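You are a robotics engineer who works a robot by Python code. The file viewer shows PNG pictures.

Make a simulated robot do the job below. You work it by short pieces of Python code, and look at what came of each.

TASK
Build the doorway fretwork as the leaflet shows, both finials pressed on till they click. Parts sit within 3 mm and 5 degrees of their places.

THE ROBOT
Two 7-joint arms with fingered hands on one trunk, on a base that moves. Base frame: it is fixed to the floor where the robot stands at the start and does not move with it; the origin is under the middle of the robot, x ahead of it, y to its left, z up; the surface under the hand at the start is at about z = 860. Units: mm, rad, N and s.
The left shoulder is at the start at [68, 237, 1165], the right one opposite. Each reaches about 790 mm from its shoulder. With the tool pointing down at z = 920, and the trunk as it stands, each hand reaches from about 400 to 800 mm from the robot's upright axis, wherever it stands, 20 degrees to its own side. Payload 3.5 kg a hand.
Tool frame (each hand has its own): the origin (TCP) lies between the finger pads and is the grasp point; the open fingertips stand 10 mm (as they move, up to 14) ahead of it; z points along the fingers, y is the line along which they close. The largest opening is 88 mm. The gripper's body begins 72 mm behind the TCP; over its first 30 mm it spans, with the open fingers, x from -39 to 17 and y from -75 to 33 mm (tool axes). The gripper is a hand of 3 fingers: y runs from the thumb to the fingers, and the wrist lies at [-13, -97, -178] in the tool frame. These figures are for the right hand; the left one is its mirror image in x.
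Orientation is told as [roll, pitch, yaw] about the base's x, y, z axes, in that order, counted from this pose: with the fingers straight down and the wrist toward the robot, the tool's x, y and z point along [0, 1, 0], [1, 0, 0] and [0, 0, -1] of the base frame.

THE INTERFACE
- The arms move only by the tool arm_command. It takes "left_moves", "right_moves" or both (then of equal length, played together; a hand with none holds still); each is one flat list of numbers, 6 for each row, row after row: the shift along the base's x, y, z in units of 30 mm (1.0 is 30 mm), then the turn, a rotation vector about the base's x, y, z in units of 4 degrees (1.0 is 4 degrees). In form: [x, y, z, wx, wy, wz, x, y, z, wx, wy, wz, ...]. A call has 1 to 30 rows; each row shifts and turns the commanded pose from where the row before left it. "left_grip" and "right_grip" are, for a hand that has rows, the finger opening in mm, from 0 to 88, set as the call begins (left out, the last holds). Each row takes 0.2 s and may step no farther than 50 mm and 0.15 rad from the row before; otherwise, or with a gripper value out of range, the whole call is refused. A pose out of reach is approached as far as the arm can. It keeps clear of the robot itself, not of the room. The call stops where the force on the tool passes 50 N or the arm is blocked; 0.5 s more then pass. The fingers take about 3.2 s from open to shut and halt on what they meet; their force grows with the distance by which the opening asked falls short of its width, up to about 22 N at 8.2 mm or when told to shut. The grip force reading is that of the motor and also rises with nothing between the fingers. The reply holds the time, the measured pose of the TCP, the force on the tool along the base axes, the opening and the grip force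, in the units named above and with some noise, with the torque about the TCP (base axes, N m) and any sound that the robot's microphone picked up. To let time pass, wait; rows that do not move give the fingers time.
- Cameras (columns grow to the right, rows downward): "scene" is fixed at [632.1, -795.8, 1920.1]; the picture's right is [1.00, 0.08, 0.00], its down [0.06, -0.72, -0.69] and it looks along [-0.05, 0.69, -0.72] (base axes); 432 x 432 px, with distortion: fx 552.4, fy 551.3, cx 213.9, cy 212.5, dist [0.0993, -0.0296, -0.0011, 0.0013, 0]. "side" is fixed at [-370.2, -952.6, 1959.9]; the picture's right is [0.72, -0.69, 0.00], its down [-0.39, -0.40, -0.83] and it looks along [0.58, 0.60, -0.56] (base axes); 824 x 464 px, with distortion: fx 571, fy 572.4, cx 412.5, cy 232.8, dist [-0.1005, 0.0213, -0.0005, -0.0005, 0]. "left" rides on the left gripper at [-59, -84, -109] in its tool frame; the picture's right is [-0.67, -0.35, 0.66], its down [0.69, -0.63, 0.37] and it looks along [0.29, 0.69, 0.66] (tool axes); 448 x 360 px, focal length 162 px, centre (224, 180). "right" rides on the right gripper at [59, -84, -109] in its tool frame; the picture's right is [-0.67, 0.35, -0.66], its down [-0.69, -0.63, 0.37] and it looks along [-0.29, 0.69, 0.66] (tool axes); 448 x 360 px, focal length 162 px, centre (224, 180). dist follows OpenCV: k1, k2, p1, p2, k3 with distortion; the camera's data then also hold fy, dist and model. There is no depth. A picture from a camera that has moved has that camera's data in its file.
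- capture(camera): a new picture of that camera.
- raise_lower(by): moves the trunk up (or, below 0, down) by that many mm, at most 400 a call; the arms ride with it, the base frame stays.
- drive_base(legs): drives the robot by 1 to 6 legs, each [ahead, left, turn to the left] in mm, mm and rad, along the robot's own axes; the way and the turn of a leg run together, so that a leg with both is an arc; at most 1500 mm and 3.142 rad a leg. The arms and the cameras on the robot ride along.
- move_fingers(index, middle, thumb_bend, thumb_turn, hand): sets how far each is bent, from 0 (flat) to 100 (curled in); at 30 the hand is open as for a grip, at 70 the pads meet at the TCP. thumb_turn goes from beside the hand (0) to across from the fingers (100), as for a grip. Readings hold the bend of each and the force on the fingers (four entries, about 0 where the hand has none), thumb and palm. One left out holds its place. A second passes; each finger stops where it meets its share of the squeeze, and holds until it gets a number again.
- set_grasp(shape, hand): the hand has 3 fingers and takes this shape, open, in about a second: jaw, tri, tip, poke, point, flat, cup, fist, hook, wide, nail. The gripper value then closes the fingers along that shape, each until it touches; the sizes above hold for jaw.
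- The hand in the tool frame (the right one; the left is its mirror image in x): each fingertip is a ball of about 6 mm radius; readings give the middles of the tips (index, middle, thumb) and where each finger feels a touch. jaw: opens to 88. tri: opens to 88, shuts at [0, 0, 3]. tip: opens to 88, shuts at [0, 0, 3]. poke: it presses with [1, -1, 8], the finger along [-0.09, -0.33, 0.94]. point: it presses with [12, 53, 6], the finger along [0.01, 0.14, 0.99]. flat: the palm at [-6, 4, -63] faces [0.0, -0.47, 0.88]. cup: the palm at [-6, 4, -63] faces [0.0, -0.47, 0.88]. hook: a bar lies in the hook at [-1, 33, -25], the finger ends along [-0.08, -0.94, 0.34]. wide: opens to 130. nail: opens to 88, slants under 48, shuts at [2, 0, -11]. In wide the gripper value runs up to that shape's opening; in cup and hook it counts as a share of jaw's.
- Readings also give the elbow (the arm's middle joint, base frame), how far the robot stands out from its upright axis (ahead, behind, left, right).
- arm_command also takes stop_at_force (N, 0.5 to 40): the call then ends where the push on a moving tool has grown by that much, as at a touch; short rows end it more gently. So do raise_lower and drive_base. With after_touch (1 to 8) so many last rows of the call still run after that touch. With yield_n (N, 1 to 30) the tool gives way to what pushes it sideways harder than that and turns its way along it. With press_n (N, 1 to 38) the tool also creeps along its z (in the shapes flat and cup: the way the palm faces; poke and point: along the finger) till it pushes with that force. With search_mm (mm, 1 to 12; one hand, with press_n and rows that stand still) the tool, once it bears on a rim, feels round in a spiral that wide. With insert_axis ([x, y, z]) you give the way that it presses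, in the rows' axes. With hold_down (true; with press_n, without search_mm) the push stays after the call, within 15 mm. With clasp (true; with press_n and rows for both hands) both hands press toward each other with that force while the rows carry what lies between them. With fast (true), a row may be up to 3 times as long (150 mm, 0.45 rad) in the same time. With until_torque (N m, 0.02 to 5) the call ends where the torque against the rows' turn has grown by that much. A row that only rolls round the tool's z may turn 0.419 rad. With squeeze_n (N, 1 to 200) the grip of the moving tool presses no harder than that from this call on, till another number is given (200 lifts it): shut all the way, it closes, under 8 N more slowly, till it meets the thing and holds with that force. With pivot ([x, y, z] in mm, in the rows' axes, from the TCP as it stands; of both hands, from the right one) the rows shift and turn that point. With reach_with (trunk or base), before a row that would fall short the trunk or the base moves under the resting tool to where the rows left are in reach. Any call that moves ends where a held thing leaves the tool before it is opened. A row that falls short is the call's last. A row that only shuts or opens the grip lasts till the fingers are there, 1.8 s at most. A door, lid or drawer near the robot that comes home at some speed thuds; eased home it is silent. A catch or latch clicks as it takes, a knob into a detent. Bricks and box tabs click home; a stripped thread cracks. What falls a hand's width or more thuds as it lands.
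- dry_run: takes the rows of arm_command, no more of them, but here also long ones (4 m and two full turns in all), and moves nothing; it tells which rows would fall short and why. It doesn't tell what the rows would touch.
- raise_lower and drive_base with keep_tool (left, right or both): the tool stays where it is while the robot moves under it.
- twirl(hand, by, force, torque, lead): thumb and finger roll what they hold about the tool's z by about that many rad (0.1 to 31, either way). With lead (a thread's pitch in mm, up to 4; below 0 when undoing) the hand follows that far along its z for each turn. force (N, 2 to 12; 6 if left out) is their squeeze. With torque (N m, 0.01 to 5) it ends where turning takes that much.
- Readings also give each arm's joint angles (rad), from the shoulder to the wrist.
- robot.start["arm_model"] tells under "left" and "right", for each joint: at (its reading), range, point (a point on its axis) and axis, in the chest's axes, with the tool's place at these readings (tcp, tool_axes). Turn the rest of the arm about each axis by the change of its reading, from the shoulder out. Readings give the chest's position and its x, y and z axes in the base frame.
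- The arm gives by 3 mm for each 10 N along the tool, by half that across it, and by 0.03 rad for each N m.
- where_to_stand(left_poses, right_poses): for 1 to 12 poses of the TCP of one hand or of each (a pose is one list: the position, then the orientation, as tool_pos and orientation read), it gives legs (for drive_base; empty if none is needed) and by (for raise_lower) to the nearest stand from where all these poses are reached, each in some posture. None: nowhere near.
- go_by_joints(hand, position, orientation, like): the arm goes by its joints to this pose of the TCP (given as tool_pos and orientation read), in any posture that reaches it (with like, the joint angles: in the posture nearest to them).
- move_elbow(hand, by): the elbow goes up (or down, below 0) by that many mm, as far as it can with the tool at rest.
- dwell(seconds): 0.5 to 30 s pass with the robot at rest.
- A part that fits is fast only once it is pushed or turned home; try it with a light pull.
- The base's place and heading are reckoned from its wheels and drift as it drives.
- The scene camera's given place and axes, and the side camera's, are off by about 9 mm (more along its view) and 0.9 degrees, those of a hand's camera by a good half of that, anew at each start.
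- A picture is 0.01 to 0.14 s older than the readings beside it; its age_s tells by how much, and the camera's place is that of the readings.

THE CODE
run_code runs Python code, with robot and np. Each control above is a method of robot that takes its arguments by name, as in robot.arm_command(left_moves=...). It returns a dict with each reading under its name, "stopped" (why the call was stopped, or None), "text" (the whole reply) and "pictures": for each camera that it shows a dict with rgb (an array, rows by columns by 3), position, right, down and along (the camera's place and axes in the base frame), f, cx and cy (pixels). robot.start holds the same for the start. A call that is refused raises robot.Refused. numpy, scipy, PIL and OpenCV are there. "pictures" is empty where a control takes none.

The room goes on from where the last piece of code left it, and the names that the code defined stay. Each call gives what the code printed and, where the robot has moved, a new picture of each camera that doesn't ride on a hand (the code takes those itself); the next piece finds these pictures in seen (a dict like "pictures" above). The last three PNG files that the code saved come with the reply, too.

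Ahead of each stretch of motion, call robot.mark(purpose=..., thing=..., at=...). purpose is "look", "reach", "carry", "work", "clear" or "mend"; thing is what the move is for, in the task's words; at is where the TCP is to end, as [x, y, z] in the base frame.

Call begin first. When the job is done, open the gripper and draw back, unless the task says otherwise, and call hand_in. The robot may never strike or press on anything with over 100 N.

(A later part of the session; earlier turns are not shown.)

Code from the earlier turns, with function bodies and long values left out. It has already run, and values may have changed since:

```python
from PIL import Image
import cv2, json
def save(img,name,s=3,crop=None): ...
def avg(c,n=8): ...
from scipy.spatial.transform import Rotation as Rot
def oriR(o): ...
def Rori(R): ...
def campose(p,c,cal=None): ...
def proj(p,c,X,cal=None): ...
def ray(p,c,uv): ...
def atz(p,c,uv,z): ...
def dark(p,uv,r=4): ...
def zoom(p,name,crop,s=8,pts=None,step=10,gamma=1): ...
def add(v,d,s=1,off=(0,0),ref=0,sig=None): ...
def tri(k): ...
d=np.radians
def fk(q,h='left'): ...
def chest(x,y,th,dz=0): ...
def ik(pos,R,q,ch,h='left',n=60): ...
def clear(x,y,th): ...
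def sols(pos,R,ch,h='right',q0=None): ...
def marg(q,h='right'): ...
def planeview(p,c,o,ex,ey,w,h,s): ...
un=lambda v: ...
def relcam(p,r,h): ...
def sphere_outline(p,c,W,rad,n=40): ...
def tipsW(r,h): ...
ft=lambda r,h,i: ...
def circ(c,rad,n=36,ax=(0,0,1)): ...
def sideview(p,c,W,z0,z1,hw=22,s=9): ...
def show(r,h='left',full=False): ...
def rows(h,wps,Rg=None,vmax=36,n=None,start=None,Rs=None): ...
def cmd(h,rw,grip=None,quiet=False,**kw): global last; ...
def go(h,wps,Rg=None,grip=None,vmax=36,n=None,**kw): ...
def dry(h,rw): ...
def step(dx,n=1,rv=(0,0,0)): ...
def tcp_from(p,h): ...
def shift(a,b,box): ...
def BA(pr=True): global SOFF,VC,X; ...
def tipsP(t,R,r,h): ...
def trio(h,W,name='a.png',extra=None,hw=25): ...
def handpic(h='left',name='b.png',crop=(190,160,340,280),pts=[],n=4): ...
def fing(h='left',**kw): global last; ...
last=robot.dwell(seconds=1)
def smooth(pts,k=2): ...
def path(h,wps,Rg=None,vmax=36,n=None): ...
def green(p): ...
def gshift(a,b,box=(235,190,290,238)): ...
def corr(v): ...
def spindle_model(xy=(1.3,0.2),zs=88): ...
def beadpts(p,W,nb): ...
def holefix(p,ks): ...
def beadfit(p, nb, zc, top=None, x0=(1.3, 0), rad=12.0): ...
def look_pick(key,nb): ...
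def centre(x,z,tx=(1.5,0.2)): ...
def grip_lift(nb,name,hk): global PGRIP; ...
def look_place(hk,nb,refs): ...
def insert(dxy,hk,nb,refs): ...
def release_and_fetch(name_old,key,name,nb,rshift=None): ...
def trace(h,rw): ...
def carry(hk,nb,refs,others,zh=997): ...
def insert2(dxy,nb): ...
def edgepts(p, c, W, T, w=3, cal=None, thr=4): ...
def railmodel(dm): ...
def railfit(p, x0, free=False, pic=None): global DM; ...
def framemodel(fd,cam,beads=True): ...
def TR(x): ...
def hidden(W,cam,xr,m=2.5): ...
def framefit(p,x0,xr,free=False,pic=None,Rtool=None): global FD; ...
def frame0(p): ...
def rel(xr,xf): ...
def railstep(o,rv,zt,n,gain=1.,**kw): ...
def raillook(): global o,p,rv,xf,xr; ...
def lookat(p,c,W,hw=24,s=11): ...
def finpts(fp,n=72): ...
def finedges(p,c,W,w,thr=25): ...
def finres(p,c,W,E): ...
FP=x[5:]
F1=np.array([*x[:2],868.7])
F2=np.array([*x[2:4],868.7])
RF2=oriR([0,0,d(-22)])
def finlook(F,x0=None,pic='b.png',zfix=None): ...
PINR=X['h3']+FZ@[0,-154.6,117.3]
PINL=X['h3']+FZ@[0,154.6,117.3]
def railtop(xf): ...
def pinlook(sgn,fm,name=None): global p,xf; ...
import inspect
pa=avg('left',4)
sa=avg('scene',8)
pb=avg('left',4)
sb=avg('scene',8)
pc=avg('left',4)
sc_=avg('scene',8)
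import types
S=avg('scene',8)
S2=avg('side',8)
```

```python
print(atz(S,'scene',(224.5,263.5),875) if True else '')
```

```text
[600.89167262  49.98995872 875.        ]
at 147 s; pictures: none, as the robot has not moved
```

```python
CH=lambda:(np.array(last['chest position']),np.array(last['chest axes']).T)
def balls(q,ch):
    p,R,pts,ax=fk(q);p=ch[1]@p+ch[0];R=ch[1]@R;pts=pts@ch[1].T+ch[0];ax=ax@ch[1].T
    B=[]
    def seg(a,b,r1,r2,n,tag):
        for s in np.linspace(0,1,n): B.append((a+(b-a)*s,r1+(r2-r1)*s,tag))
    T=lambda v:p+R@np.array(v,float)
    w=pts[4]+ax[4]*((pts[5]-pts[4])@ax[4])
    seg(pts[3],pts[4],50,45,4,'elb');seg(pts[4],w,45,42,8,'fore');seg(w,pts[6],45,42,3,'wrist')
    seg(T([13,-97,-178]),T([13,-62,-125]),40,40,4,'flange');seg(T([10,-45,-100]),T([5,10,-70]),30,24,4,'hand')
    B.append((T([-59,-84,-109]),22,'cam'))
    return B
q0=np.array(last['left_joint angles']);B=balls(q0,CH())
im=zoom(S,None,(60,40,310,300),4)
for c,r,t in B:
    uv=proj(S,'scene',c);uv2=proj(S,'scene',c+[r,0,0]);cv2.circle(im,(int((uv[0]-60)*4),int((uv[1]-40)*4)),int(np.linalg.norm(uv2-uv)*4),(255,0,255),1)
Image.fromarray(im).save('a.png')
u,v=np.meshgrid(np.linspace(0,1,60),np.linspace(0,1,60));u=u.ravel()[:,None];v=v.ravel()[:,None]
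LEAF=(X['lBR']*(1-u)+X['lBL']*u)*(1-v)+(X['lTR']*(1-u)+X['lTL']*u)*v
FRET=np.vstack([finpts(FP,12)+[PINR[0],PINR[1],989.8]]+[PINR+(PINL-PINR)*s+[dx,0,-11.6] for s in np.linspace(-.07,1.07,50) for dx in(-17,17)])
def clr(q,ch):
    B=balls(q,ch);o=[]
    for O in(LEAF,FRET):
        dd=[np.linalg.norm(O-c,axis=1).min()-r for c,r,t in B];i=np.argmin(dd);o.append((round(dd[i]),B[i][2]))
    return o
def simrows(rw,q=None,p=None,R=None,ch=None,v=True):
    q=np.array(last['left_joint angles']) if q is None else q;p=np.array(last['left_tool_pos']) if p is None else p;R=oriR(last['left_orientation']) if R is None else R;ch=ch or CH()
    for r in rw:
        p=p+r[:3]*30;R=Rot.from_rotvec(d(r[3:]*4)).as_matrix()@R;q,e,pts=ik(p,R,q,ch)
        if v: print(p.round(),np.degrees(Rori(R)).round(),'e',round(e,3),'elb',pts[3].round(),'m',round(marg(q,'left'),2),clr(q,ch))
    return q,p,R
for yaw,tilt in((-75,0),(-75,8),(-70,0),(-65,0)):
    Rg=oriR([0,0,d(yaw)]);Rg=Rg@Rot.from_rotvec([0,d(tilt),0]).as_matrix()
    pg=F1-oriR([0,0,d(yaw)])@[1.3,.3,13.4]
    print(yaw,tilt,'z axis',Rg[:,2].round(2))
    rw=path('left',[[497,272,1070],[600,90,1050],pg+[0,0,55]],Rg)
    q,p_,R_=simrows(rw,v=(yaw==-75));q,p_,R_=simrows(step([0,0,-55],2),q,p_,R_)
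    for qq,e,el in sols(p_,R_,CH(),'left',q)[::3]: print('    ',el.round(),clr(qq,CH()))
```

```text
-75 0 z axis [ 0.  0. -1.]
[ 497.  272. 1018.] [  0.  -0. -17.] e 0.001 elb [215. 355. 987.] m 0.3 [(142, 'hand'), (38, 'hand')]
[ 498.  270. 1044.] [  0.  -0. -22.] e 0.0 elb [ 224.  367. 1010.] m 0.35 [(153, 'hand'), (63, 'hand')]
[ 512.  246. 1060.] [  0.  -0. -28.] e 0.0 elb [ 247.  371. 1028.] m 0.38 [(150, 'hand'), (86, 'hand')]
[ 529.  216. 1062.] [  0.  -0. -33.] e 0.0 elb [ 273.  366. 1034.] m 0.4 [(138, 'hand'), (102, 'hand')]
[ 546.  186. 1061.] [  0.  -0. -39.] e 0.0 elb [ 300.  355. 1035.] m 0.43 [(124, 'hand'), (108, 'elb')]
[ 562.  157. 1057.] [  0.  -0. -45.] e 0.0 elb [ 327.  341. 1034.] m 0.47 [(109, 'hand'), (84, 'fore')]
[ 579.  128. 1048.] [  0.  -0. -51.] e 0.0 elb [ 351.  321. 1027.] m 0.52 [(97, 'hand'), (55, 'elb')]
[ 595.  102. 1032.] [  0.  -0. -57.] e 0.0 elb [ 371.  297. 1016.] m 0.58 [(91, 'hand'), (26, 'elb')]
[ 606.   85. 1005.] [  0.  -0. -63.] e 0.0 elb [378. 275. 996.] m 0.64 [(77, 'hand'), (6, 'elb')]
[613.  79. 972.] [  0.  -0. -69.] e 0.0 elb [376. 257. 977.] m 0.67 [(54, 'flange'), (-1, 'elb')]
[617.  75. 947.] [  0.  -0. -73.] e 0.0 elb [374. 244. 964.] m 0.65 [(36, 'flange'), (-8, 'elb')]
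[618.  74. 937.] [  0.   0. -75.] e 0.001 elb [373. 238. 960.] m 0.64 [(29, 'flange'), (-8, 'elb')]
[618.  74. 910.] [  0.   0. -75.] e 0.0 elb [363. 227. 944.] m 0.66 [(16, 'flange'), (-1, 'fore')]
[618.  74. 882.] [  0.   0. -75.] e 0.0 elb [353. 216. 930.] m 0.68 [(4, 'flange'), (11, 'fore')]
     [355. 197. 922.] [(4, 'flange'), (22, 'fore')]
     [361. 143. 911.] [(4, 'flange'), (48, 'fore')]
     [353. 233. 939.] [(4, 'flange'), (-1, 'fore')]
     [353. 280. 976.] [(4, 'flange'), (-23, 'fore')]
     [ 359.  313. 1024.] [(4, 'flange'), (-19, 'fore')]
     [ 367.  331. 1073.] [(4, 'flange'), (-5, 'fore')]
     [ 377.  335. 1117.] [(4, 'flange'), (16, 'fore')]
     [ 387.  331. 1154.] [(4, 'flange'), (36, 'fore')]
     [ 396.  322. 1186.] [(4, 'flange'), (53, 'fore')]
     [ 406.  308. 1214.] [(4, 'flange'), (66, 'fore')]
     [ 415.  292. 1238.] [(4, 'flange'), (78, 'fore')]
-75 8 z axis [ 0.13  0.04 -0.99]
[ 497.  272. 1018.] [  0.  -0. -17.] e 0.001 elb [215. 354. 986.] m 0.3 [(142, 'hand'), (38, 'hand')]
[ 498.  270. 1044.] [  1.  -1. -22.] e 0.0 elb [ 224.  366. 1008.] m 0.33 [(154, 'hand'), (63, 'hand')]
[ 512.  246. 1060.] [  2.  -1. -28.] e 0.0 elb [ 247.  369. 1025.] m 0.35 [(152, 'hand'), (86, 'hand')]
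[ 529.  216. 1062.] [  2.  -1. -33.] e 0.0 elb [ 273.  364. 1029.] m 0.36 [(140, 'hand'), (102, 'hand')]
[ 546.  186. 1061.] [  3.  -1. -39.] e 0.0 elb [ 299.  353. 1029.] m 0.38 [(127, 'hand'), (107, 'elb')]
[ 562.  157. 1057.] [  4.  -1. -45.] e 0.0 elb [ 325.  338. 1026.] m 0.41 [(113, 'hand'), (83, 'elb')]
[ 579.  128. 1048.] [  5.  -1. -51.] e 0.0 elb [ 349.  318. 1019.] m 0.45 [(102, 'hand'), (54, 'elb')]
[ 595.  102. 1032.] [  6.  -1. -57.] e 0.0 elb [ 367.  293. 1005.] m 0.5 [(97, 'hand'), (28, 'elb')]
[ 606.   85. 1005.] [  6.  -1. -63.] e 0.0 elb [372. 270. 984.] m 0.56 [(86, 'hand'), (11, 'elb')]
[613.  79. 972.] [  7.  -0. -69.] e 0.0 elb [367. 250. 962.] m 0.61 [(67, 'hand'), (4, 'elb')]
[617.  75. 947.] [  8.  -0. -73.] e 0.0 elb [362. 236. 949.] m 0.66 [(51, 'flange'), (5, 'elb')]
[618.  74. 937.] [  8.   0. -75.] e 0.001 elb [361. 231. 944.] m 0.67 [(44, 'flange'), (6, 'fore')]
[618.  74. 910.] [  8.   0. -75.] e 0.0 elb [349. 218. 928.] m 0.69 [(31, 'flange'), (14, 'fore')]
[618.  74. 882.] [  8.   0. -75.] e 0.0 elb [338. 206. 914.] m 0.72 [(19, 'flange'), (22, 'fore')]
     [339. 185. 907.] [(19, 'flange'), (33, 'fore')]
     [347. 123. 899.] [(19, 'flange'), (58, 'fore')]
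     [356.  75. 906.] [(19, 'flange'), (72, 'fore')]
     [336. 262. 947.] [(19, 'flange'), (-7, 'fore')]
     [341. 306. 994.] [(19, 'flange'), (-12, 'fore')]
     [ 349.  333. 1047.] [(19, 'flange'), (-8, 'fore')]
     [ 360.  343. 1097.] [(19, 'flange'), (8, 'fore')]
     [ 371.  343. 1138.] [(19, 'flange'), (27, 'fore')]
     [ 381.  336. 1173.] [(19, 'flange'), (42, 'fore')]
     [ 391.  324. 1203.] [(19, 'flange'), (56, 'fore')]
     [ 400.  310. 1228.] [(19, 'flange'), (66, 'fore')]
-70 0 z axis [ 0.  0. -1.]
[618.  74. 910.] [  0.   0. -70.] e 0.0 elb [358. 229. 940.] m 0.71 [(20, 'flange'), (1, 'fore')]
[618.  74. 882.] [  0.   0. -70.] e 0.0 elb [348. 217. 926.] m 0.73 [(8, 'flange'), (11, 'fore')]
     [349. 198. 919.] [(8, 'flange'), (22, 'fore')]
     [356. 140. 907.] [(8, 'flange'), (50, 'fore')]
     [363.  97. 909.] [(8, 'flange'), (65, 'fore')]
     [347. 269. 961.] [(8, 'flange'), (-16, 'fore')]
     [ 351.  308. 1008.] [(8, 'flange'), (-20, 'fore')]
     [ 360.  331. 1058.] [(8, 'flange'), (-10, 'fore')]
     [ 369.  338. 1105.] [(8, 'flange'), (10, 'fore')]
     [ 380.  336. 1145.] [(8, 'flange'), (30, 'fore')]
     [ 389.  328. 1178.] [(8, 'flange'), (46, 'fore')]
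     [ 399.  316. 1207.] [(8, 'flange'), (60, 'fore')]
     [ 408.  301. 1232.] [(8, 'flange'), (72, 'fore')]
-65 0 z axis [ 0.  0. -1.]
[618.  74. 910.] [  0.   0. -65.] e 0.0 elb [353. 231. 938.] m 0.74 [(25, 'flange'), (3, 'fore')]
[618.  74. 882.] [  0.   0. -65.] e 0.0 elb [342. 220. 924.] m 0.76 [(12, 'flange'), (12, 'fore')]
     [343. 200. 915.] [(12, 'flange'), (23, 'fore')]
     [350. 138. 903.] [(12, 'flange'), (52, 'fore')]
     [361.  81. 908.] [(12, 'flange'), (70, 'fore')]
     [341. 257. 946.] [(12, 'flange'), (-7, 'fore')]
     [345. 301. 991.] [(12, 'flange'), (-15, 'fore')]
     [ 352.  329. 1044.] [(12, 'flange'), (-12, 'fore')]
     [ 363.  340. 1093.] [(12, 'flange'), (5, 'fore')]
     [ 373.  341. 1135.] [(12, 'flange'), (26, 'fore')]
     [ 383.  334. 1170.] [(12, 'flange'), (41, 'fore')]
     [ 393.  323. 1201.] [(12, 'flange'), (55, 'fore')]
     [ 403.  309. 1226.] [(12, 'flange'), (67, 'fore')]
at 147 s; pictures: a.png
```

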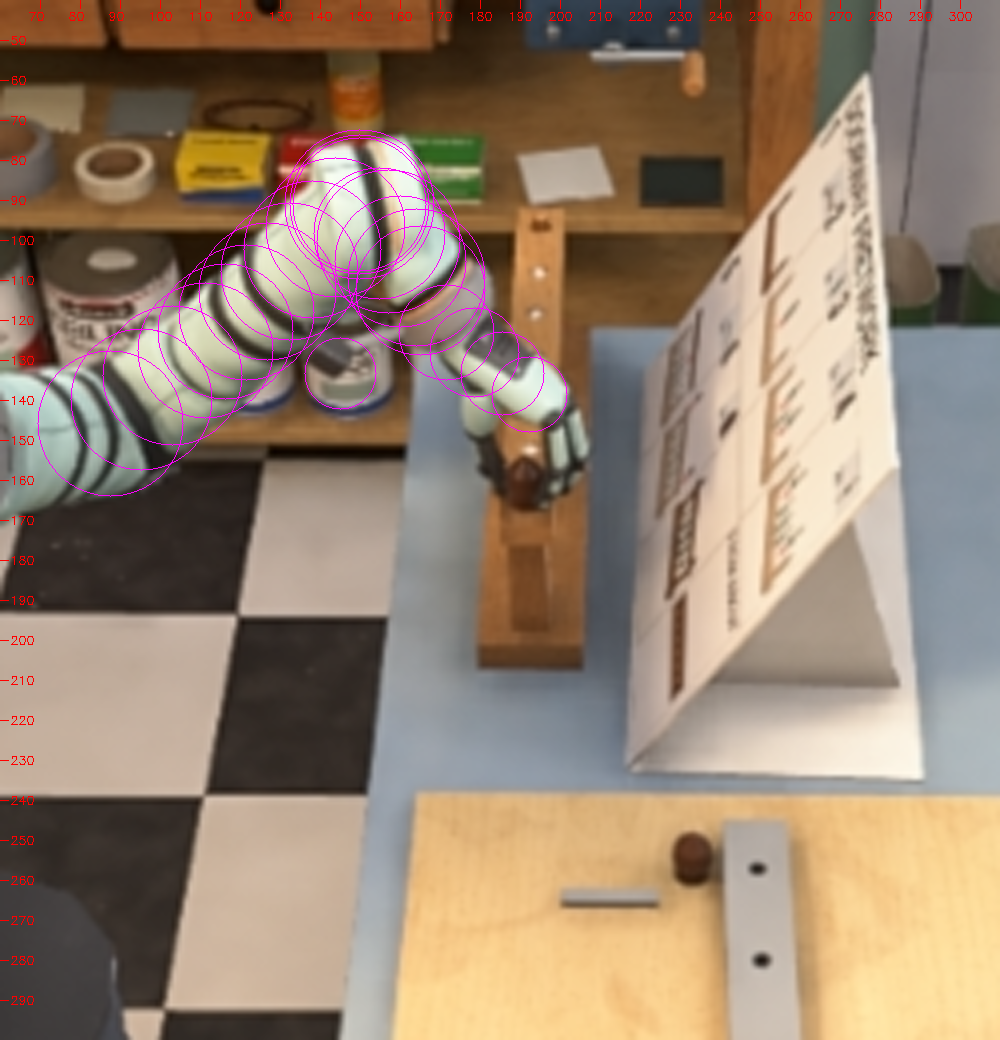

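```python
RG1=oriR([0,0,d(-75)])@Rot.from_rotvec([0,d(5),0]).as_matrix()
# point of the finial's axis at tip height (10.4 above the foot) should lie at tool (1.3,.3,3)
PG1=F1+[0,0,10.4]-RG1@[1.3,.3,3.0];print(PG1, RG1.T@(F1-PG1))
for dz in(100,130,160):
    ch=CH();ch=(ch[0]+[0,0,dz],ch[1]);p0=np.array(last['left_tool_pos'])+[0,0,dz]
    print('dz',dz)
    rw=rows('left',smooth([p0,[605,85,1060],PG1+[0,0,55]]),RG1,start=p0)
    q,p_,R_=simrows(rw,p=p0,ch=ch,v=dz==130);q,p_,R_=simrows(step([0,0,-55],2),q,p_,R_,ch=ch)
    for qq,e,el in sols(p_,R_,ch,'left',q)[::3]: print('    ',el.round(),clr(qq,ch))
    RL=oriR([0,0,d(10)])@Rot.from_rotvec([0,d(5),0]).as_matrix()
    rw=rows('left',smooth([p_,p_+[0,0,150],[520,250,1085],[480,570,1070],[480,583,1005]]),RL,start=p_,Rs=R_)
    q,p_,R_=simrows(rw[:-1],q,p_,R_,ch=ch,v=dz==130);simrows(rw[-1:],q,p_,R_,ch=ch)
```

```text
[618.18132454  73.74286937 881.97528163] [ 0.39358028  0.3        13.36042486]
dz 100
[618.  74. 909.] [  5.   0. -75.] e 0.0 elb [320. 171. 992.] m 0.7 [(26, 'flange'), (48, 'fore')]
[618.  74. 882.] [  5.   0. -75.] e 0.0 elb [313. 162. 986.] m 0.67 [(13, 'flange'), (47, 'fore')]
     [315. 141. 983.] [(13, 'flange'), (56, 'fore')]
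     [327.  79. 988.] [(13, 'flange'), (75, 'fore')]
     [ 345.   26. 1008.] [(13, 'flange'), (86, 'fore')]
     [ 365.  -10. 1037.] [(13, 'flange'), (88, 'wrist')]
     [ 384.  -33. 1067.] [(13, 'flange'), (88, 'wrist')]
     [ 402.  -47. 1099.] [(13, 'flange'), (88, 'wrist')]
     [ 421.  -53. 1133.] [(13, 'flange'), (88, 'wrist')]
     [ 439.  -52. 1168.] [(13, 'flange'), (88, 'wrist')]
     [ 456.  -42. 1205.] [(13, 'flange'), (88, 'wrist')]
     [ 313.  222. 1008.] [(13, 'flange'), (23, 'fore')]
     [ 323.  271. 1044.] [(13, 'flange'), (12, 'fore')]
     [ 339.  304. 1089.] [(13, 'flange'), (12, 'fore')]
     [ 359.  320. 1135.] [(13, 'flange'), (26, 'fore')]
     [ 378.  322. 1176.] [(13, 'flange'), (42, 'fore')]
     [ 397.  317. 1210.] [(13, 'flange'), (58, 'fore')]
     [ 412.  306. 1238.] [(13, 'flange'), (70, 'fore')]
     [ 425.  293. 1258.] [(13, 'flange'), (79, 'fore')]
[ 480.  583. 1005.] [ 5.  0. 10.] e 0.001 elb [ 260.  331. 1070.] m 0.94 [(142, 'hand'), (62, 'hand')]
dz 130
[ 504.  261. 1130.] [  0.  -0. -17.] e 0.0 elb [ 219.  342. 1100.] m 0.28 [(193, 'hand'), (151, 'hand')]
[ 515.  241. 1122.] [  1.  -0. -22.] e 0.0 elb [ 234.  333. 1093.] m 0.29 [(179, 'hand'), (147, 'hand')]
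[ 531.  214. 1111.] [  1.  -1. -28.] e 0.0 elb [ 253.  319. 1083.] m 0.3 [(162, 'hand'), (148, 'hand')]
[ 546.  187. 1101.] [  2.  -1. -33.] e 0.0 elb [ 273.  303. 1074.] m 0.33 [(144, 'hand'), (139, 'elb')]
[ 562.  160. 1089.] [  2.  -1. -39.] e 0.0 elb [ 291.  284. 1066.] m 0.38 [(127, 'hand'), (116, 'elb')]
[ 577.  134. 1075.] [  3.  -1. -45.] e 0.0 elb [ 306.  261. 1057.] m 0.43 [(112, 'hand'), (97, 'elb')]
[ 591.  110. 1057.] [  3.  -1. -51.] e 0.0 elb [ 318.  238. 1048.] m 0.5 [(102, 'hand'), (83, 'elb')]
[ 603.   91. 1034.] [  4.  -1. -57.] e 0.0 elb [ 323.  214. 1039.] m 0.58 [(95, 'hand'), (76, 'elb')]
[ 611.   80. 1004.] [  4.  -0. -63.] e 0.0 elb [ 323.  194. 1031.] m 0.67 [(81, 'hand'), (74, 'fore')]
[615.  77. 971.] [  5.  -0. -69.] e 0.0 elb [ 319.  182. 1025.] m 0.74 [(62, 'flange'), (69, 'fore')]
[617.  75. 947.] [  5.  -0. -73.] e 0.0 elb [ 319.  174. 1022.] m 0.71 [(45, 'flange'), (64, 'fore')]
[618.  74. 937.] [  5.   0. -75.] e 0.001 elb [ 319.  171. 1022.] m 0.7 [(39, 'flange'), (62, 'fore')]
[618.  74. 909.] [  5.   0. -75.] e 0.0 elb [ 312.  162. 1016.] m 0.67 [(26, 'flange'), (58, 'fore')]
[618.  74. 882.] [  5.   0. -75.] e 0.0 elb [ 307.  155. 1012.] m 0.64 [(13, 'flange'), (54, 'fore')]
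     [ 309.  135. 1010.] [(13, 'flange'), (62, 'fore')]
     [ 322.   75. 1016.] [(13, 'flange'), (78, 'fore')]
     [ 341.   27. 1036.] [(13, 'flange'), (88, 'fore')]
     [ 362.   -7. 1063.] [(13, 'flange'), (88, 'wrist')]
     [ 383.  -29. 1093.] [(13, 'flange'), (88, 'wrist')]
     [ 403.  -41. 1126.] [(13, 'flange'), (88, 'wrist')]
     [ 424.  -45. 1159.] [(13, 'flange'), (88, 'wrist')]
     [ 444.  -41. 1195.] [(13, 'flange'), (88, 'wrist')]
     [ 463.  -26. 1231.] [(13, 'flange'), (88, 'wrist')]
     [ 308.  214. 1031.] [(13, 'flange'), (33, 'fore')]
     [ 319.  262. 1065.] [(13, 'flange'), (21, 'fore')]
     [ 337.  295. 1107.] [(13, 'flange'), (21, 'fore')]
     [ 359.  311. 1150.] [(13, 'flange'), (33, 'fore')]
     [ 380.  314. 1189.] [(13, 'flange'), (48, 'fore')]
     [ 400.  308. 1222.] [(13, 'flange'), (63, 'fore')]
     [ 416.  298. 1247.] [(13, 'flange'), (74, 'fore')]
     [ 429.  286. 1265.] [(13, 'flange'), (82, 'fore')]
[618.  74. 896.] [  5.   0. -73.] e 0.001 elb [ 307.  157. 1012.] m 0.64 [(21, 'flange'), (58, 'fore')]
[618.  74. 922.] [  5.   0. -70.] e 0.0 elb [ 309.  160. 1014.] m 0.65 [(36, 'flange'), (64, 'fore')]
[618.  74. 957.] [  5.   0. -66.] e 0.0 elb [ 314.  166. 1018.] m 0.68 [(56, 'flange'), (74, 'fore')]
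[615.  80. 991.] [  5.   0. -62.] e 0.0 elb [ 319.  177. 1023.] m 0.69 [(75, 'hand'), (78, 'fore')]
[ 606.   96. 1020.] [  5.   0. -58.] e 0.0 elb [ 320.  195. 1030.] m 0.6 [(86, 'hand'), (79, 'fore')]
[ 593.  120. 1040.] [  5.   0. -53.] e 0.0 elb [ 312.  219. 1035.] m 0.52 [(91, 'hand'), (81, 'elb')]
[ 577.  147. 1054.] [  5.   0. -49.] e 0.0 elb [ 299.  242. 1041.] m 0.46 [(101, 'hand'), (90, 'fore')]
[ 561.  177. 1063.] [  5.   0. -45.] e 0.0 elb [ 281.  262. 1045.] m 0.42 [(116, 'hand'), (106, 'fore')]
[ 547.  208. 1069.] [  5.   0. -41.] e 0.0 elb [ 264.  277. 1049.] m 0.4 [(129, 'hand'), (116, 'hand')]
[ 535.  240. 1074.] [  5.   0. -36.] e 0.0 elb [ 248.  290. 1054.] m 0.4 [(141, 'hand'), (108, 'hand')]
[ 526.  274. 1077.] [  5.   0. -32.] e 0.0 elb [ 236.  298. 1057.] m 0.43 [(149, 'hand'), (101, 'hand')]
[ 517.  308. 1079.] [  5.   0. -28.] e 0.0 elb [ 226.  304. 1060.] m 0.47 [(156, 'hand'), (104, 'hand')]
[ 510.  342. 1079.] [  5.   0. -24.] e 0.0 elb [ 222.  308. 1063.] m 0.52 [(161, 'hand'), (115, 'hand')]
[ 504.  376. 1079.] [  5.   0. -20.] e 0.0 elb [ 220.  311. 1066.] m 0.59 [(165, 'hand'), (133, 'hand')]
[ 500.  411. 1077.] [  5.   0. -15.] e 0.0 elb [ 224.  314. 1069.] m 0.59 [(166, 'hand'), (134, 'hand')]
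[ 496.  445. 1076.] [  5.   0. -11.] e 0.0 elb [ 230.  317. 1073.] m 0.6 [(168, 'hand'), (132, 'hand')]
[ 491.  480. 1072.] [ 5.  0. -7.] e 0.0 elb [ 238.  320. 1079.] m 0.62 [(169, 'hand'), (129, 'hand')]
[ 487.  514. 1068.] [ 5.  0. -3.] e 0.0 elb [ 247.  325. 1087.] m 0.67 [(169, 'hand'), (125, 'hand')]
[ 483.  547. 1060.] [5. 0. 1.] e 0.0 elb [ 254.  330. 1096.] m 0.76 [(167, 'hand'), (116, 'hand')]
[ 480.  576. 1041.] [5. 0. 6.] e 0.0 elb [ 258.  334. 1102.] m 0.89 [(160, 'hand'), (98, 'hand')]
[ 480.  581. 1015.] [5. 0. 9.] e 0.0 elb [ 256.  327. 1093.] m 1.0 [(147, 'hand'), (72, 'hand')]
[ 480.  583. 1005.] [ 5.  0. 10.] e 0.001 elb [ 255.  325. 1090.] m 1.04 [(142, 'hand'), (62, 'hand')]
dz 160
[618.  74. 909.] [  5.   0. -75.] e 0.0 elb [ 307.  155. 1042.] m 0.64 [(26, 'flange'), (67, 'fore')]
[618.  74. 882.] [  5.   0. -75.] e 0.0 elb [ 304.  150. 1040.] m 0.61 [(13, 'flange'), (61, 'fore')]
     [ 306.  130. 1038.] [(13, 'flange'), (68, 'fore')]
     [ 319.   74. 1044.] [(13, 'flange'), (81, 'fore')]
     [ 338.   29. 1063.] [(13, 'flange'), (88, 'wrist')]
     [ 360.   -3. 1090.] [(13, 'flange'), (88, 'wrist')]
     [ 383.  -23. 1119.] [(13, 'flange'), (88, 'wrist')]
     [ 405.  -33. 1151.] [(13, 'flange'), (88, 'wrist')]
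     [ 427.  -35. 1184.] [(13, 'flange'), (88, 'wrist')]
     [ 449.  -27. 1218.] [(13, 'flange'), (88, 'wrist')]
     [ 468.   -9. 1252.] [(13, 'flange'), (88, 'wrist')]
     [ 306.  206. 1057.] [(13, 'flange'), (42, 'fore')]
     [ 318.  253. 1087.] [(13, 'flange'), (31, 'fore')]
     [ 337.  284. 1126.] [(13, 'flange'), (31, 'fore')]
     [ 360.  301. 1167.] [(13, 'flange'), (41, 'fore')]
     [ 382.  304. 1203.] [(13, 'flange'), (55, 'fore')]
     [ 403.  298. 1233.] [(13, 'flange'), (68, 'fore')]
     [ 419.  289. 1256.] [(13, 'flange'), (77, 'fore')]
     [ 431.  278. 1272.] [(13, 'flange'), (84, 'fore')]
[ 480.  583. 1005.] [ 5.  0. 10.] e 0.001 elb [ 251.  319. 1112.] m 1.15 [(142, 'hand'), (62, 'hand')]
at 147 s; pictures: none, as the robot has not moved
```

```python
robot.mark(purpose='clear',thing='finial on the right post',at=[497,272,1139])
cmd('left',step([0,0,0],1),grip=40)
print(last.get('left_touch'))
```

```text
t 148.2 stop None pos [498.6, 273.5, 1006.2] ori [0.0, -0.001, -0.261] F [0.6, 0.1, -0.7] T [0.01, 0.02, -0.02] open 39.2 gf 0.1
   tips [[-5.0, 26.6, 3.0], [8.8, 26.3, 4.3], [0.1, -27.1, 2.8]] ff [0.0, 0.1, 0.1, 0.0, 0.0, 0.1] elbow [211.6, 351.0, 978.1] q [0.049, 0.897, 0.744, 2.234, 1.991, -2.213, 0.84]
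    {'left_mean force': [0.12, -1.25, -0.62], 'right_mean force': [0.09, -0.01, -0.02], "left joints allow a turn about the tool's z of": [1.396, -1.396]}
None
at 148 s; pictures: scene, side
```

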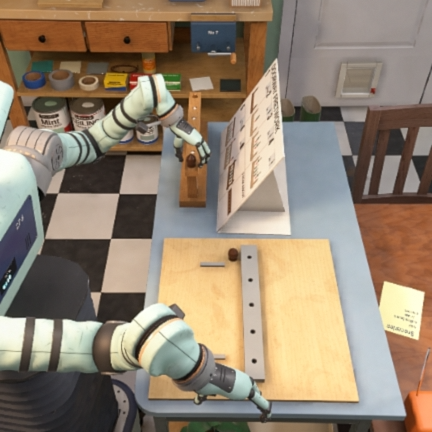

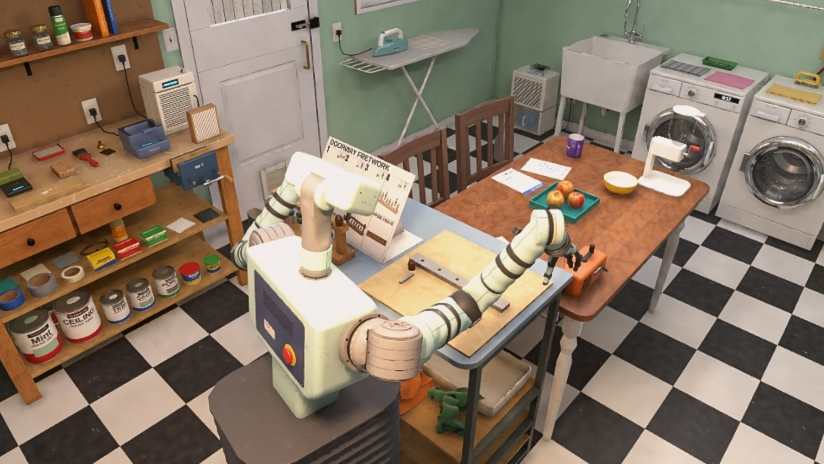

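```python
PSEAT1=avg('left',6)
last=robot.raise_lower(by=130);show(last,'left');print(last['chest position'],last['chest axes'],last['right_tool_pos'])
S=avg('scene',8);S2=avg('side',8)
Image.fromarray(np.hstack([zoom(S,None,(160,140,230,215),10,gamma=.7),zoom(S2,None,(305,195,375,270),10,gamma=.7)])).save('a.png')
_=zoom(PSEAT1,'b.png',(190,160,330,290),7,gamma=.7)
rw=path('left',[[605,85,1060],PG1+[0,0,48]],RG1)
q,p_,R_=simrows(rw);q,p_,R_=simrows(step([0,0,-48],2),q,p_,R_)
for qq,e,el in sols(p_,R_,CH(),'left',q)[::3]: print('    ',el.round(),clr(qq,CH()))
dry('left',np.vstack([rw,step([0,0,-48],2)]))
```

```text
t 150.4 stop None pos [498.4, 272.4, 1136.7] ori [0.001, 0.003, -0.263] F [-0.4, -0.3, 0.5] T [-0.01, 0.03, -0.01] open 39.4 gf 0.1
   tips [[-5.0, 26.6, 3.0], [8.8, 26.3, 4.3], [0.1, -27.1, 2.8]] ff [0.0, 0.0, 0.1, 0.1, 0.0, 0.0] elbow [140.4, 407.0, 1262.1] q [-0.391, 1.417, 0.56, 2.119, 1.796, -1.347, 0.602]
[80.7, -125.7, 1289.9] [[0.9944, -0.1031, -0.0252], [0.1031, 0.9947, -0.0017], [0.0252, -0.0009, 0.9997]] [635.6, -423.6, 1247.0]
[ 505.  261. 1132.] [  0.   0. -17.] e 0.0 elb [ 154.  409. 1264.] m 0.41 [(192, 'hand'), (152, 'hand')]
[ 516.  241. 1124.] [  1.  -0. -22.] e 0.0 elb [ 172.  408. 1270.] m 0.42 [(179, 'hand'), (148, 'hand')]
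[ 532.  213. 1112.] [  1.  -0. -28.] e 0.0 elb [ 199.  405. 1271.] m 0.43 [(161, 'hand'), (149, 'hand')]
[ 548.  185. 1101.] [  2.  -0. -34.] e 0.0 elb [ 227.  397. 1256.] m 0.46 [(143, 'hand'), (152, 'hand')]
[ 563.  158. 1089.] [  2.  -1. -39.] e 0.0 elb [ 254.  385. 1233.] m 0.51 [(125, 'hand'), (154, 'hand')]
[ 578.  132. 1074.] [  3.  -1. -45.] e 0.0 elb [ 279.  368. 1210.] m 0.57 [(110, 'hand'), (158, 'hand')]
[ 593.  108. 1055.] [  3.  -1. -51.] e 0.0 elb [ 300.  349. 1190.] m 0.64 [(101, 'hand'), (149, 'fore')]
[ 604.   90. 1029.] [  4.  -1. -57.] e 0.0 elb [ 314.  331. 1171.] m 0.73 [(93, 'hand'), (123, 'fore')]
[611.  80. 998.] [  4.  -0. -63.] e 0.0 elb [ 321.  314. 1152.] m 0.84 [(79, 'hand'), (97, 'fore')]
[615.  77. 965.] [  5.  -0. -69.] e 0.0 elb [ 324.  300. 1136.] m 0.94 [(59, 'flange'), (73, 'fore')]
[617.  75. 940.] [  5.  -0. -73.] e 0.0 elb [ 327.  288. 1126.] m 1.04 [(42, 'flange'), (57, 'fore')]
[618.  74. 930.] [  5.   0. -75.] e 0.001 elb [ 328.  283. 1122.] m 1.07 [(35, 'flange'), (51, 'fore')]
[618.  74. 906.] [  5.   0. -75.] e 0.0 elb [ 326.  275. 1112.] m 1.13 [(24, 'flange'), (39, 'fore')]
[618.  74. 882.] [  5.   0. -75.] e 0.0 elb [ 324.  266. 1102.] m 1.14 [(13, 'flange'), (30, 'fore')]
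     [ 319.  256. 1090.] [(13, 'flange'), (31, 'fore')]
     [ 307.  216. 1058.] [(13, 'flange'), (38, 'fore')]
     [ 304.  166. 1038.] [(13, 'flange'), (55, 'fore')]
     [ 310.  112. 1034.] [(13, 'flange'), (73, 'fore')]
     [ 323.   64. 1046.] [(13, 'flange'), (84, 'fore')]
     [ 340.   26. 1069.] [(13, 'flange'), (88, 'wrist')]
     [ 358.    1. 1096.] [(13, 'flange'), (88, 'wrist')]
     [ 377.  -14. 1127.] [(13, 'flange'), (88, 'wrist')]
     [ 396.  -21. 1159.] [(13, 'flange'), (88, 'wrist')]
     [ 342.  286. 1141.] [(13, 'flange'), (36, 'fore')]
     [ 361.  293. 1178.] [(13, 'flange'), (47, 'fore')]
     [ 380.  290. 1211.] [(13, 'flange'), (61, 'fore')]
     [ 395.  281. 1237.] [(13, 'flange'), (72, 'fore')]
     [ 408.  269. 1257.] [(13, 'flange'), (80, 'fore')]
every row is in reach
left fingertips at the last pose, as now bent (base frame): [[620.0, 48.0, 878.0], [633.0, 52.0, 878.0], [611.0, 100.0, 879.0]]
at 150 s; pictures: scene, side, a.png, b.png
```

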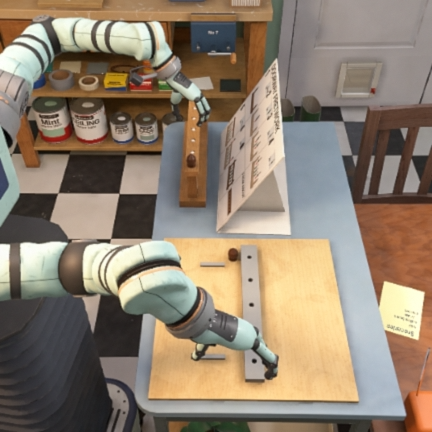

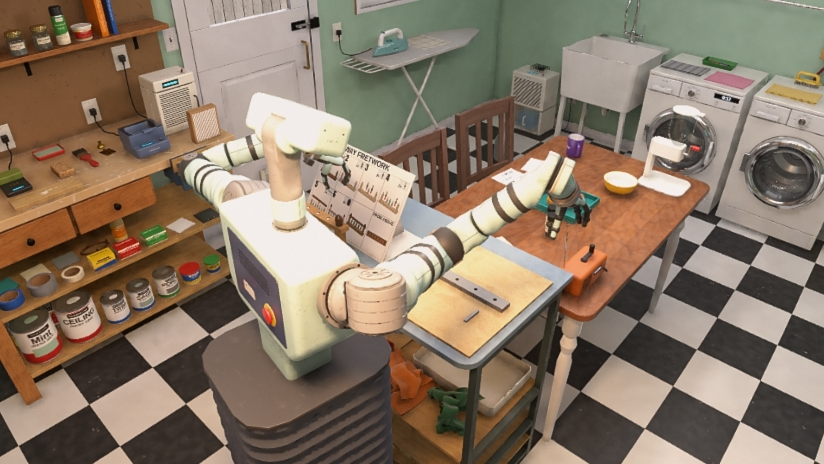

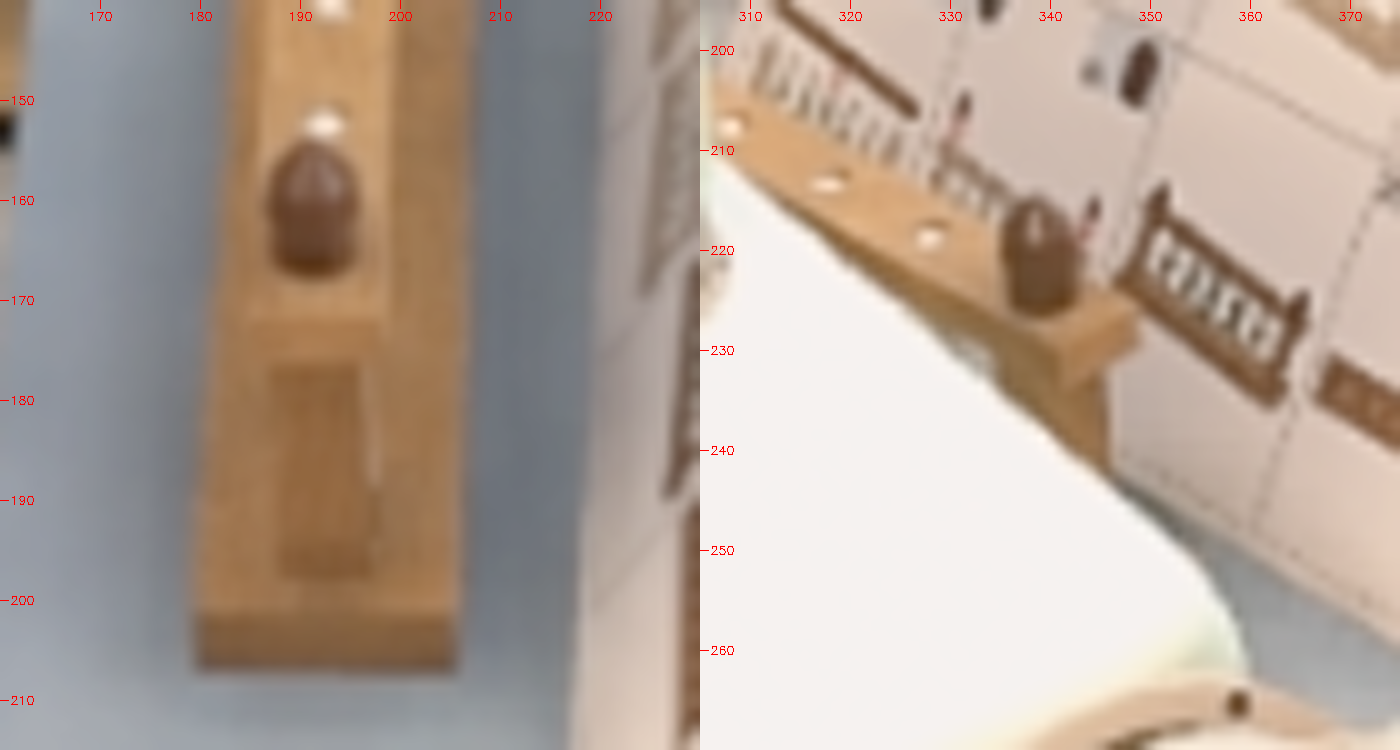

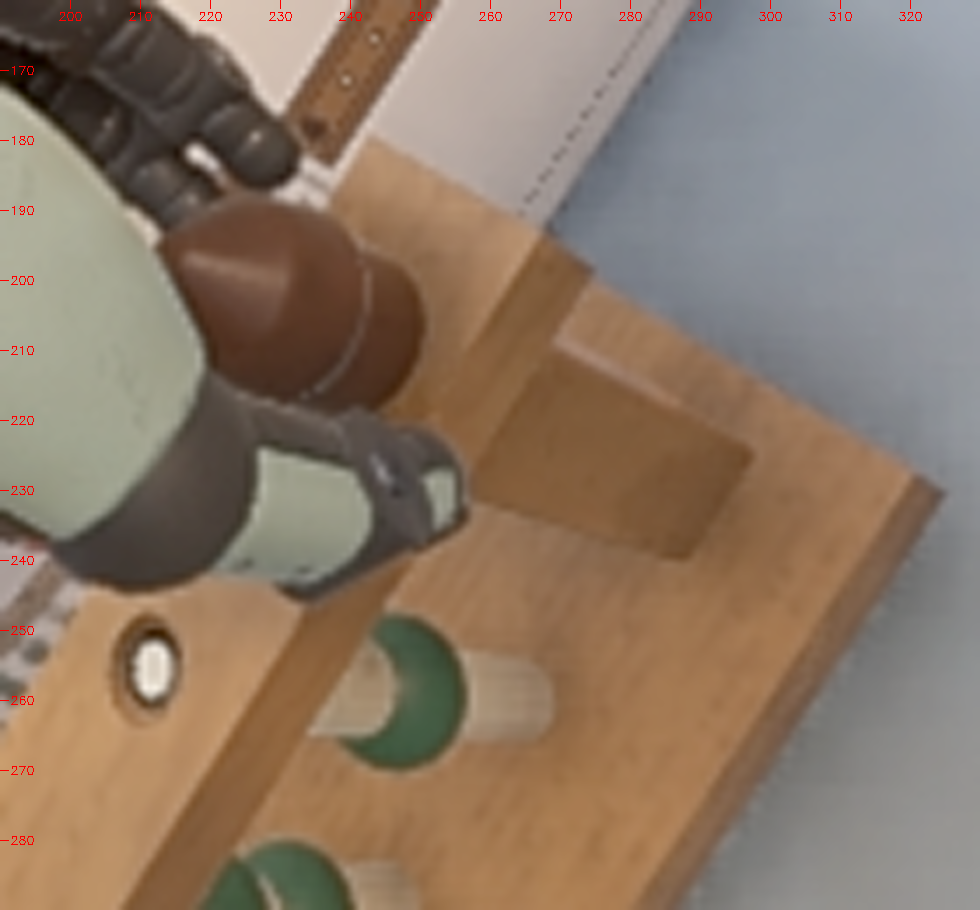

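```python
robot.mark(purpose='reach',thing='second finial',at=[float(v) for v in PG1.round(1)])
rw=path('left',[[608,82,1060],PG1+[0,0,75],PG1+[0,0,36]],RG1)
print(trace('left',rw).round()[-5:])
cmd('left',rw,grip=33,squeeze_n=7)
print(clr(np.array(last['left_joint angles']),CH()),last['chest position'])
p,m,R=finlook(F1)
print('want',(RG1.T@(F1-PG1-[0,0,36])).round(2),' finial rel TCP world',(R@m).round(2),'want',(F1-PG1).round(2))
_=zoom(p,'a.png',(0,0,448,360),3,step=50)
_=trio('left',F1+[0,0,40],name='c.png',hw=50)
```

```text
[[ 612.   78. 1016.]
 [ 615.   76.  984.]
 [ 618.   74.  952.]
 [ 618.   74.  928.]
 [ 618.   74.  918.]]
t 153.4 stop None pos [618.3, 73.8, 917.0] ori [0.086, -0.003, -1.306] F [-0.8, 0.3, -0.2] T [-0.04, 0.0, 0.0] open 33.9 gf 0.0
   tips [[-4.7, 22.3, 2.3], [9.5, 21.2, 3.3], [0.0, -22.7, 1.8]] ff [0.0, 0.0, 0.0, 0.0, 0.1, 0.0] elbow [321.9, 281.9, 1114.2] q [0.522, 0.798, -0.497, 1.438, 1.742, -1.288, -0.6]
    {"left joints allow a turn about the tool's z of": [3.491, -2.967]}
[(33, 'flange'), (45, 'fore')] [81.8, -126.7, 1288.2]
tcp [618.9  73.7 917.9] by map [-3.02  0.05 48.68]
finial foot in tool [-2.79  0.19 48.7 ] n 47 res -0.03 0.24
want [-2.74  0.3  49.22]  finial rel TCP world [  1.43   0.01 -48.76] want [  1.58   0.11 -13.28]
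at 153 s; pictures: scene, side, b.png, a.png, c.png
```

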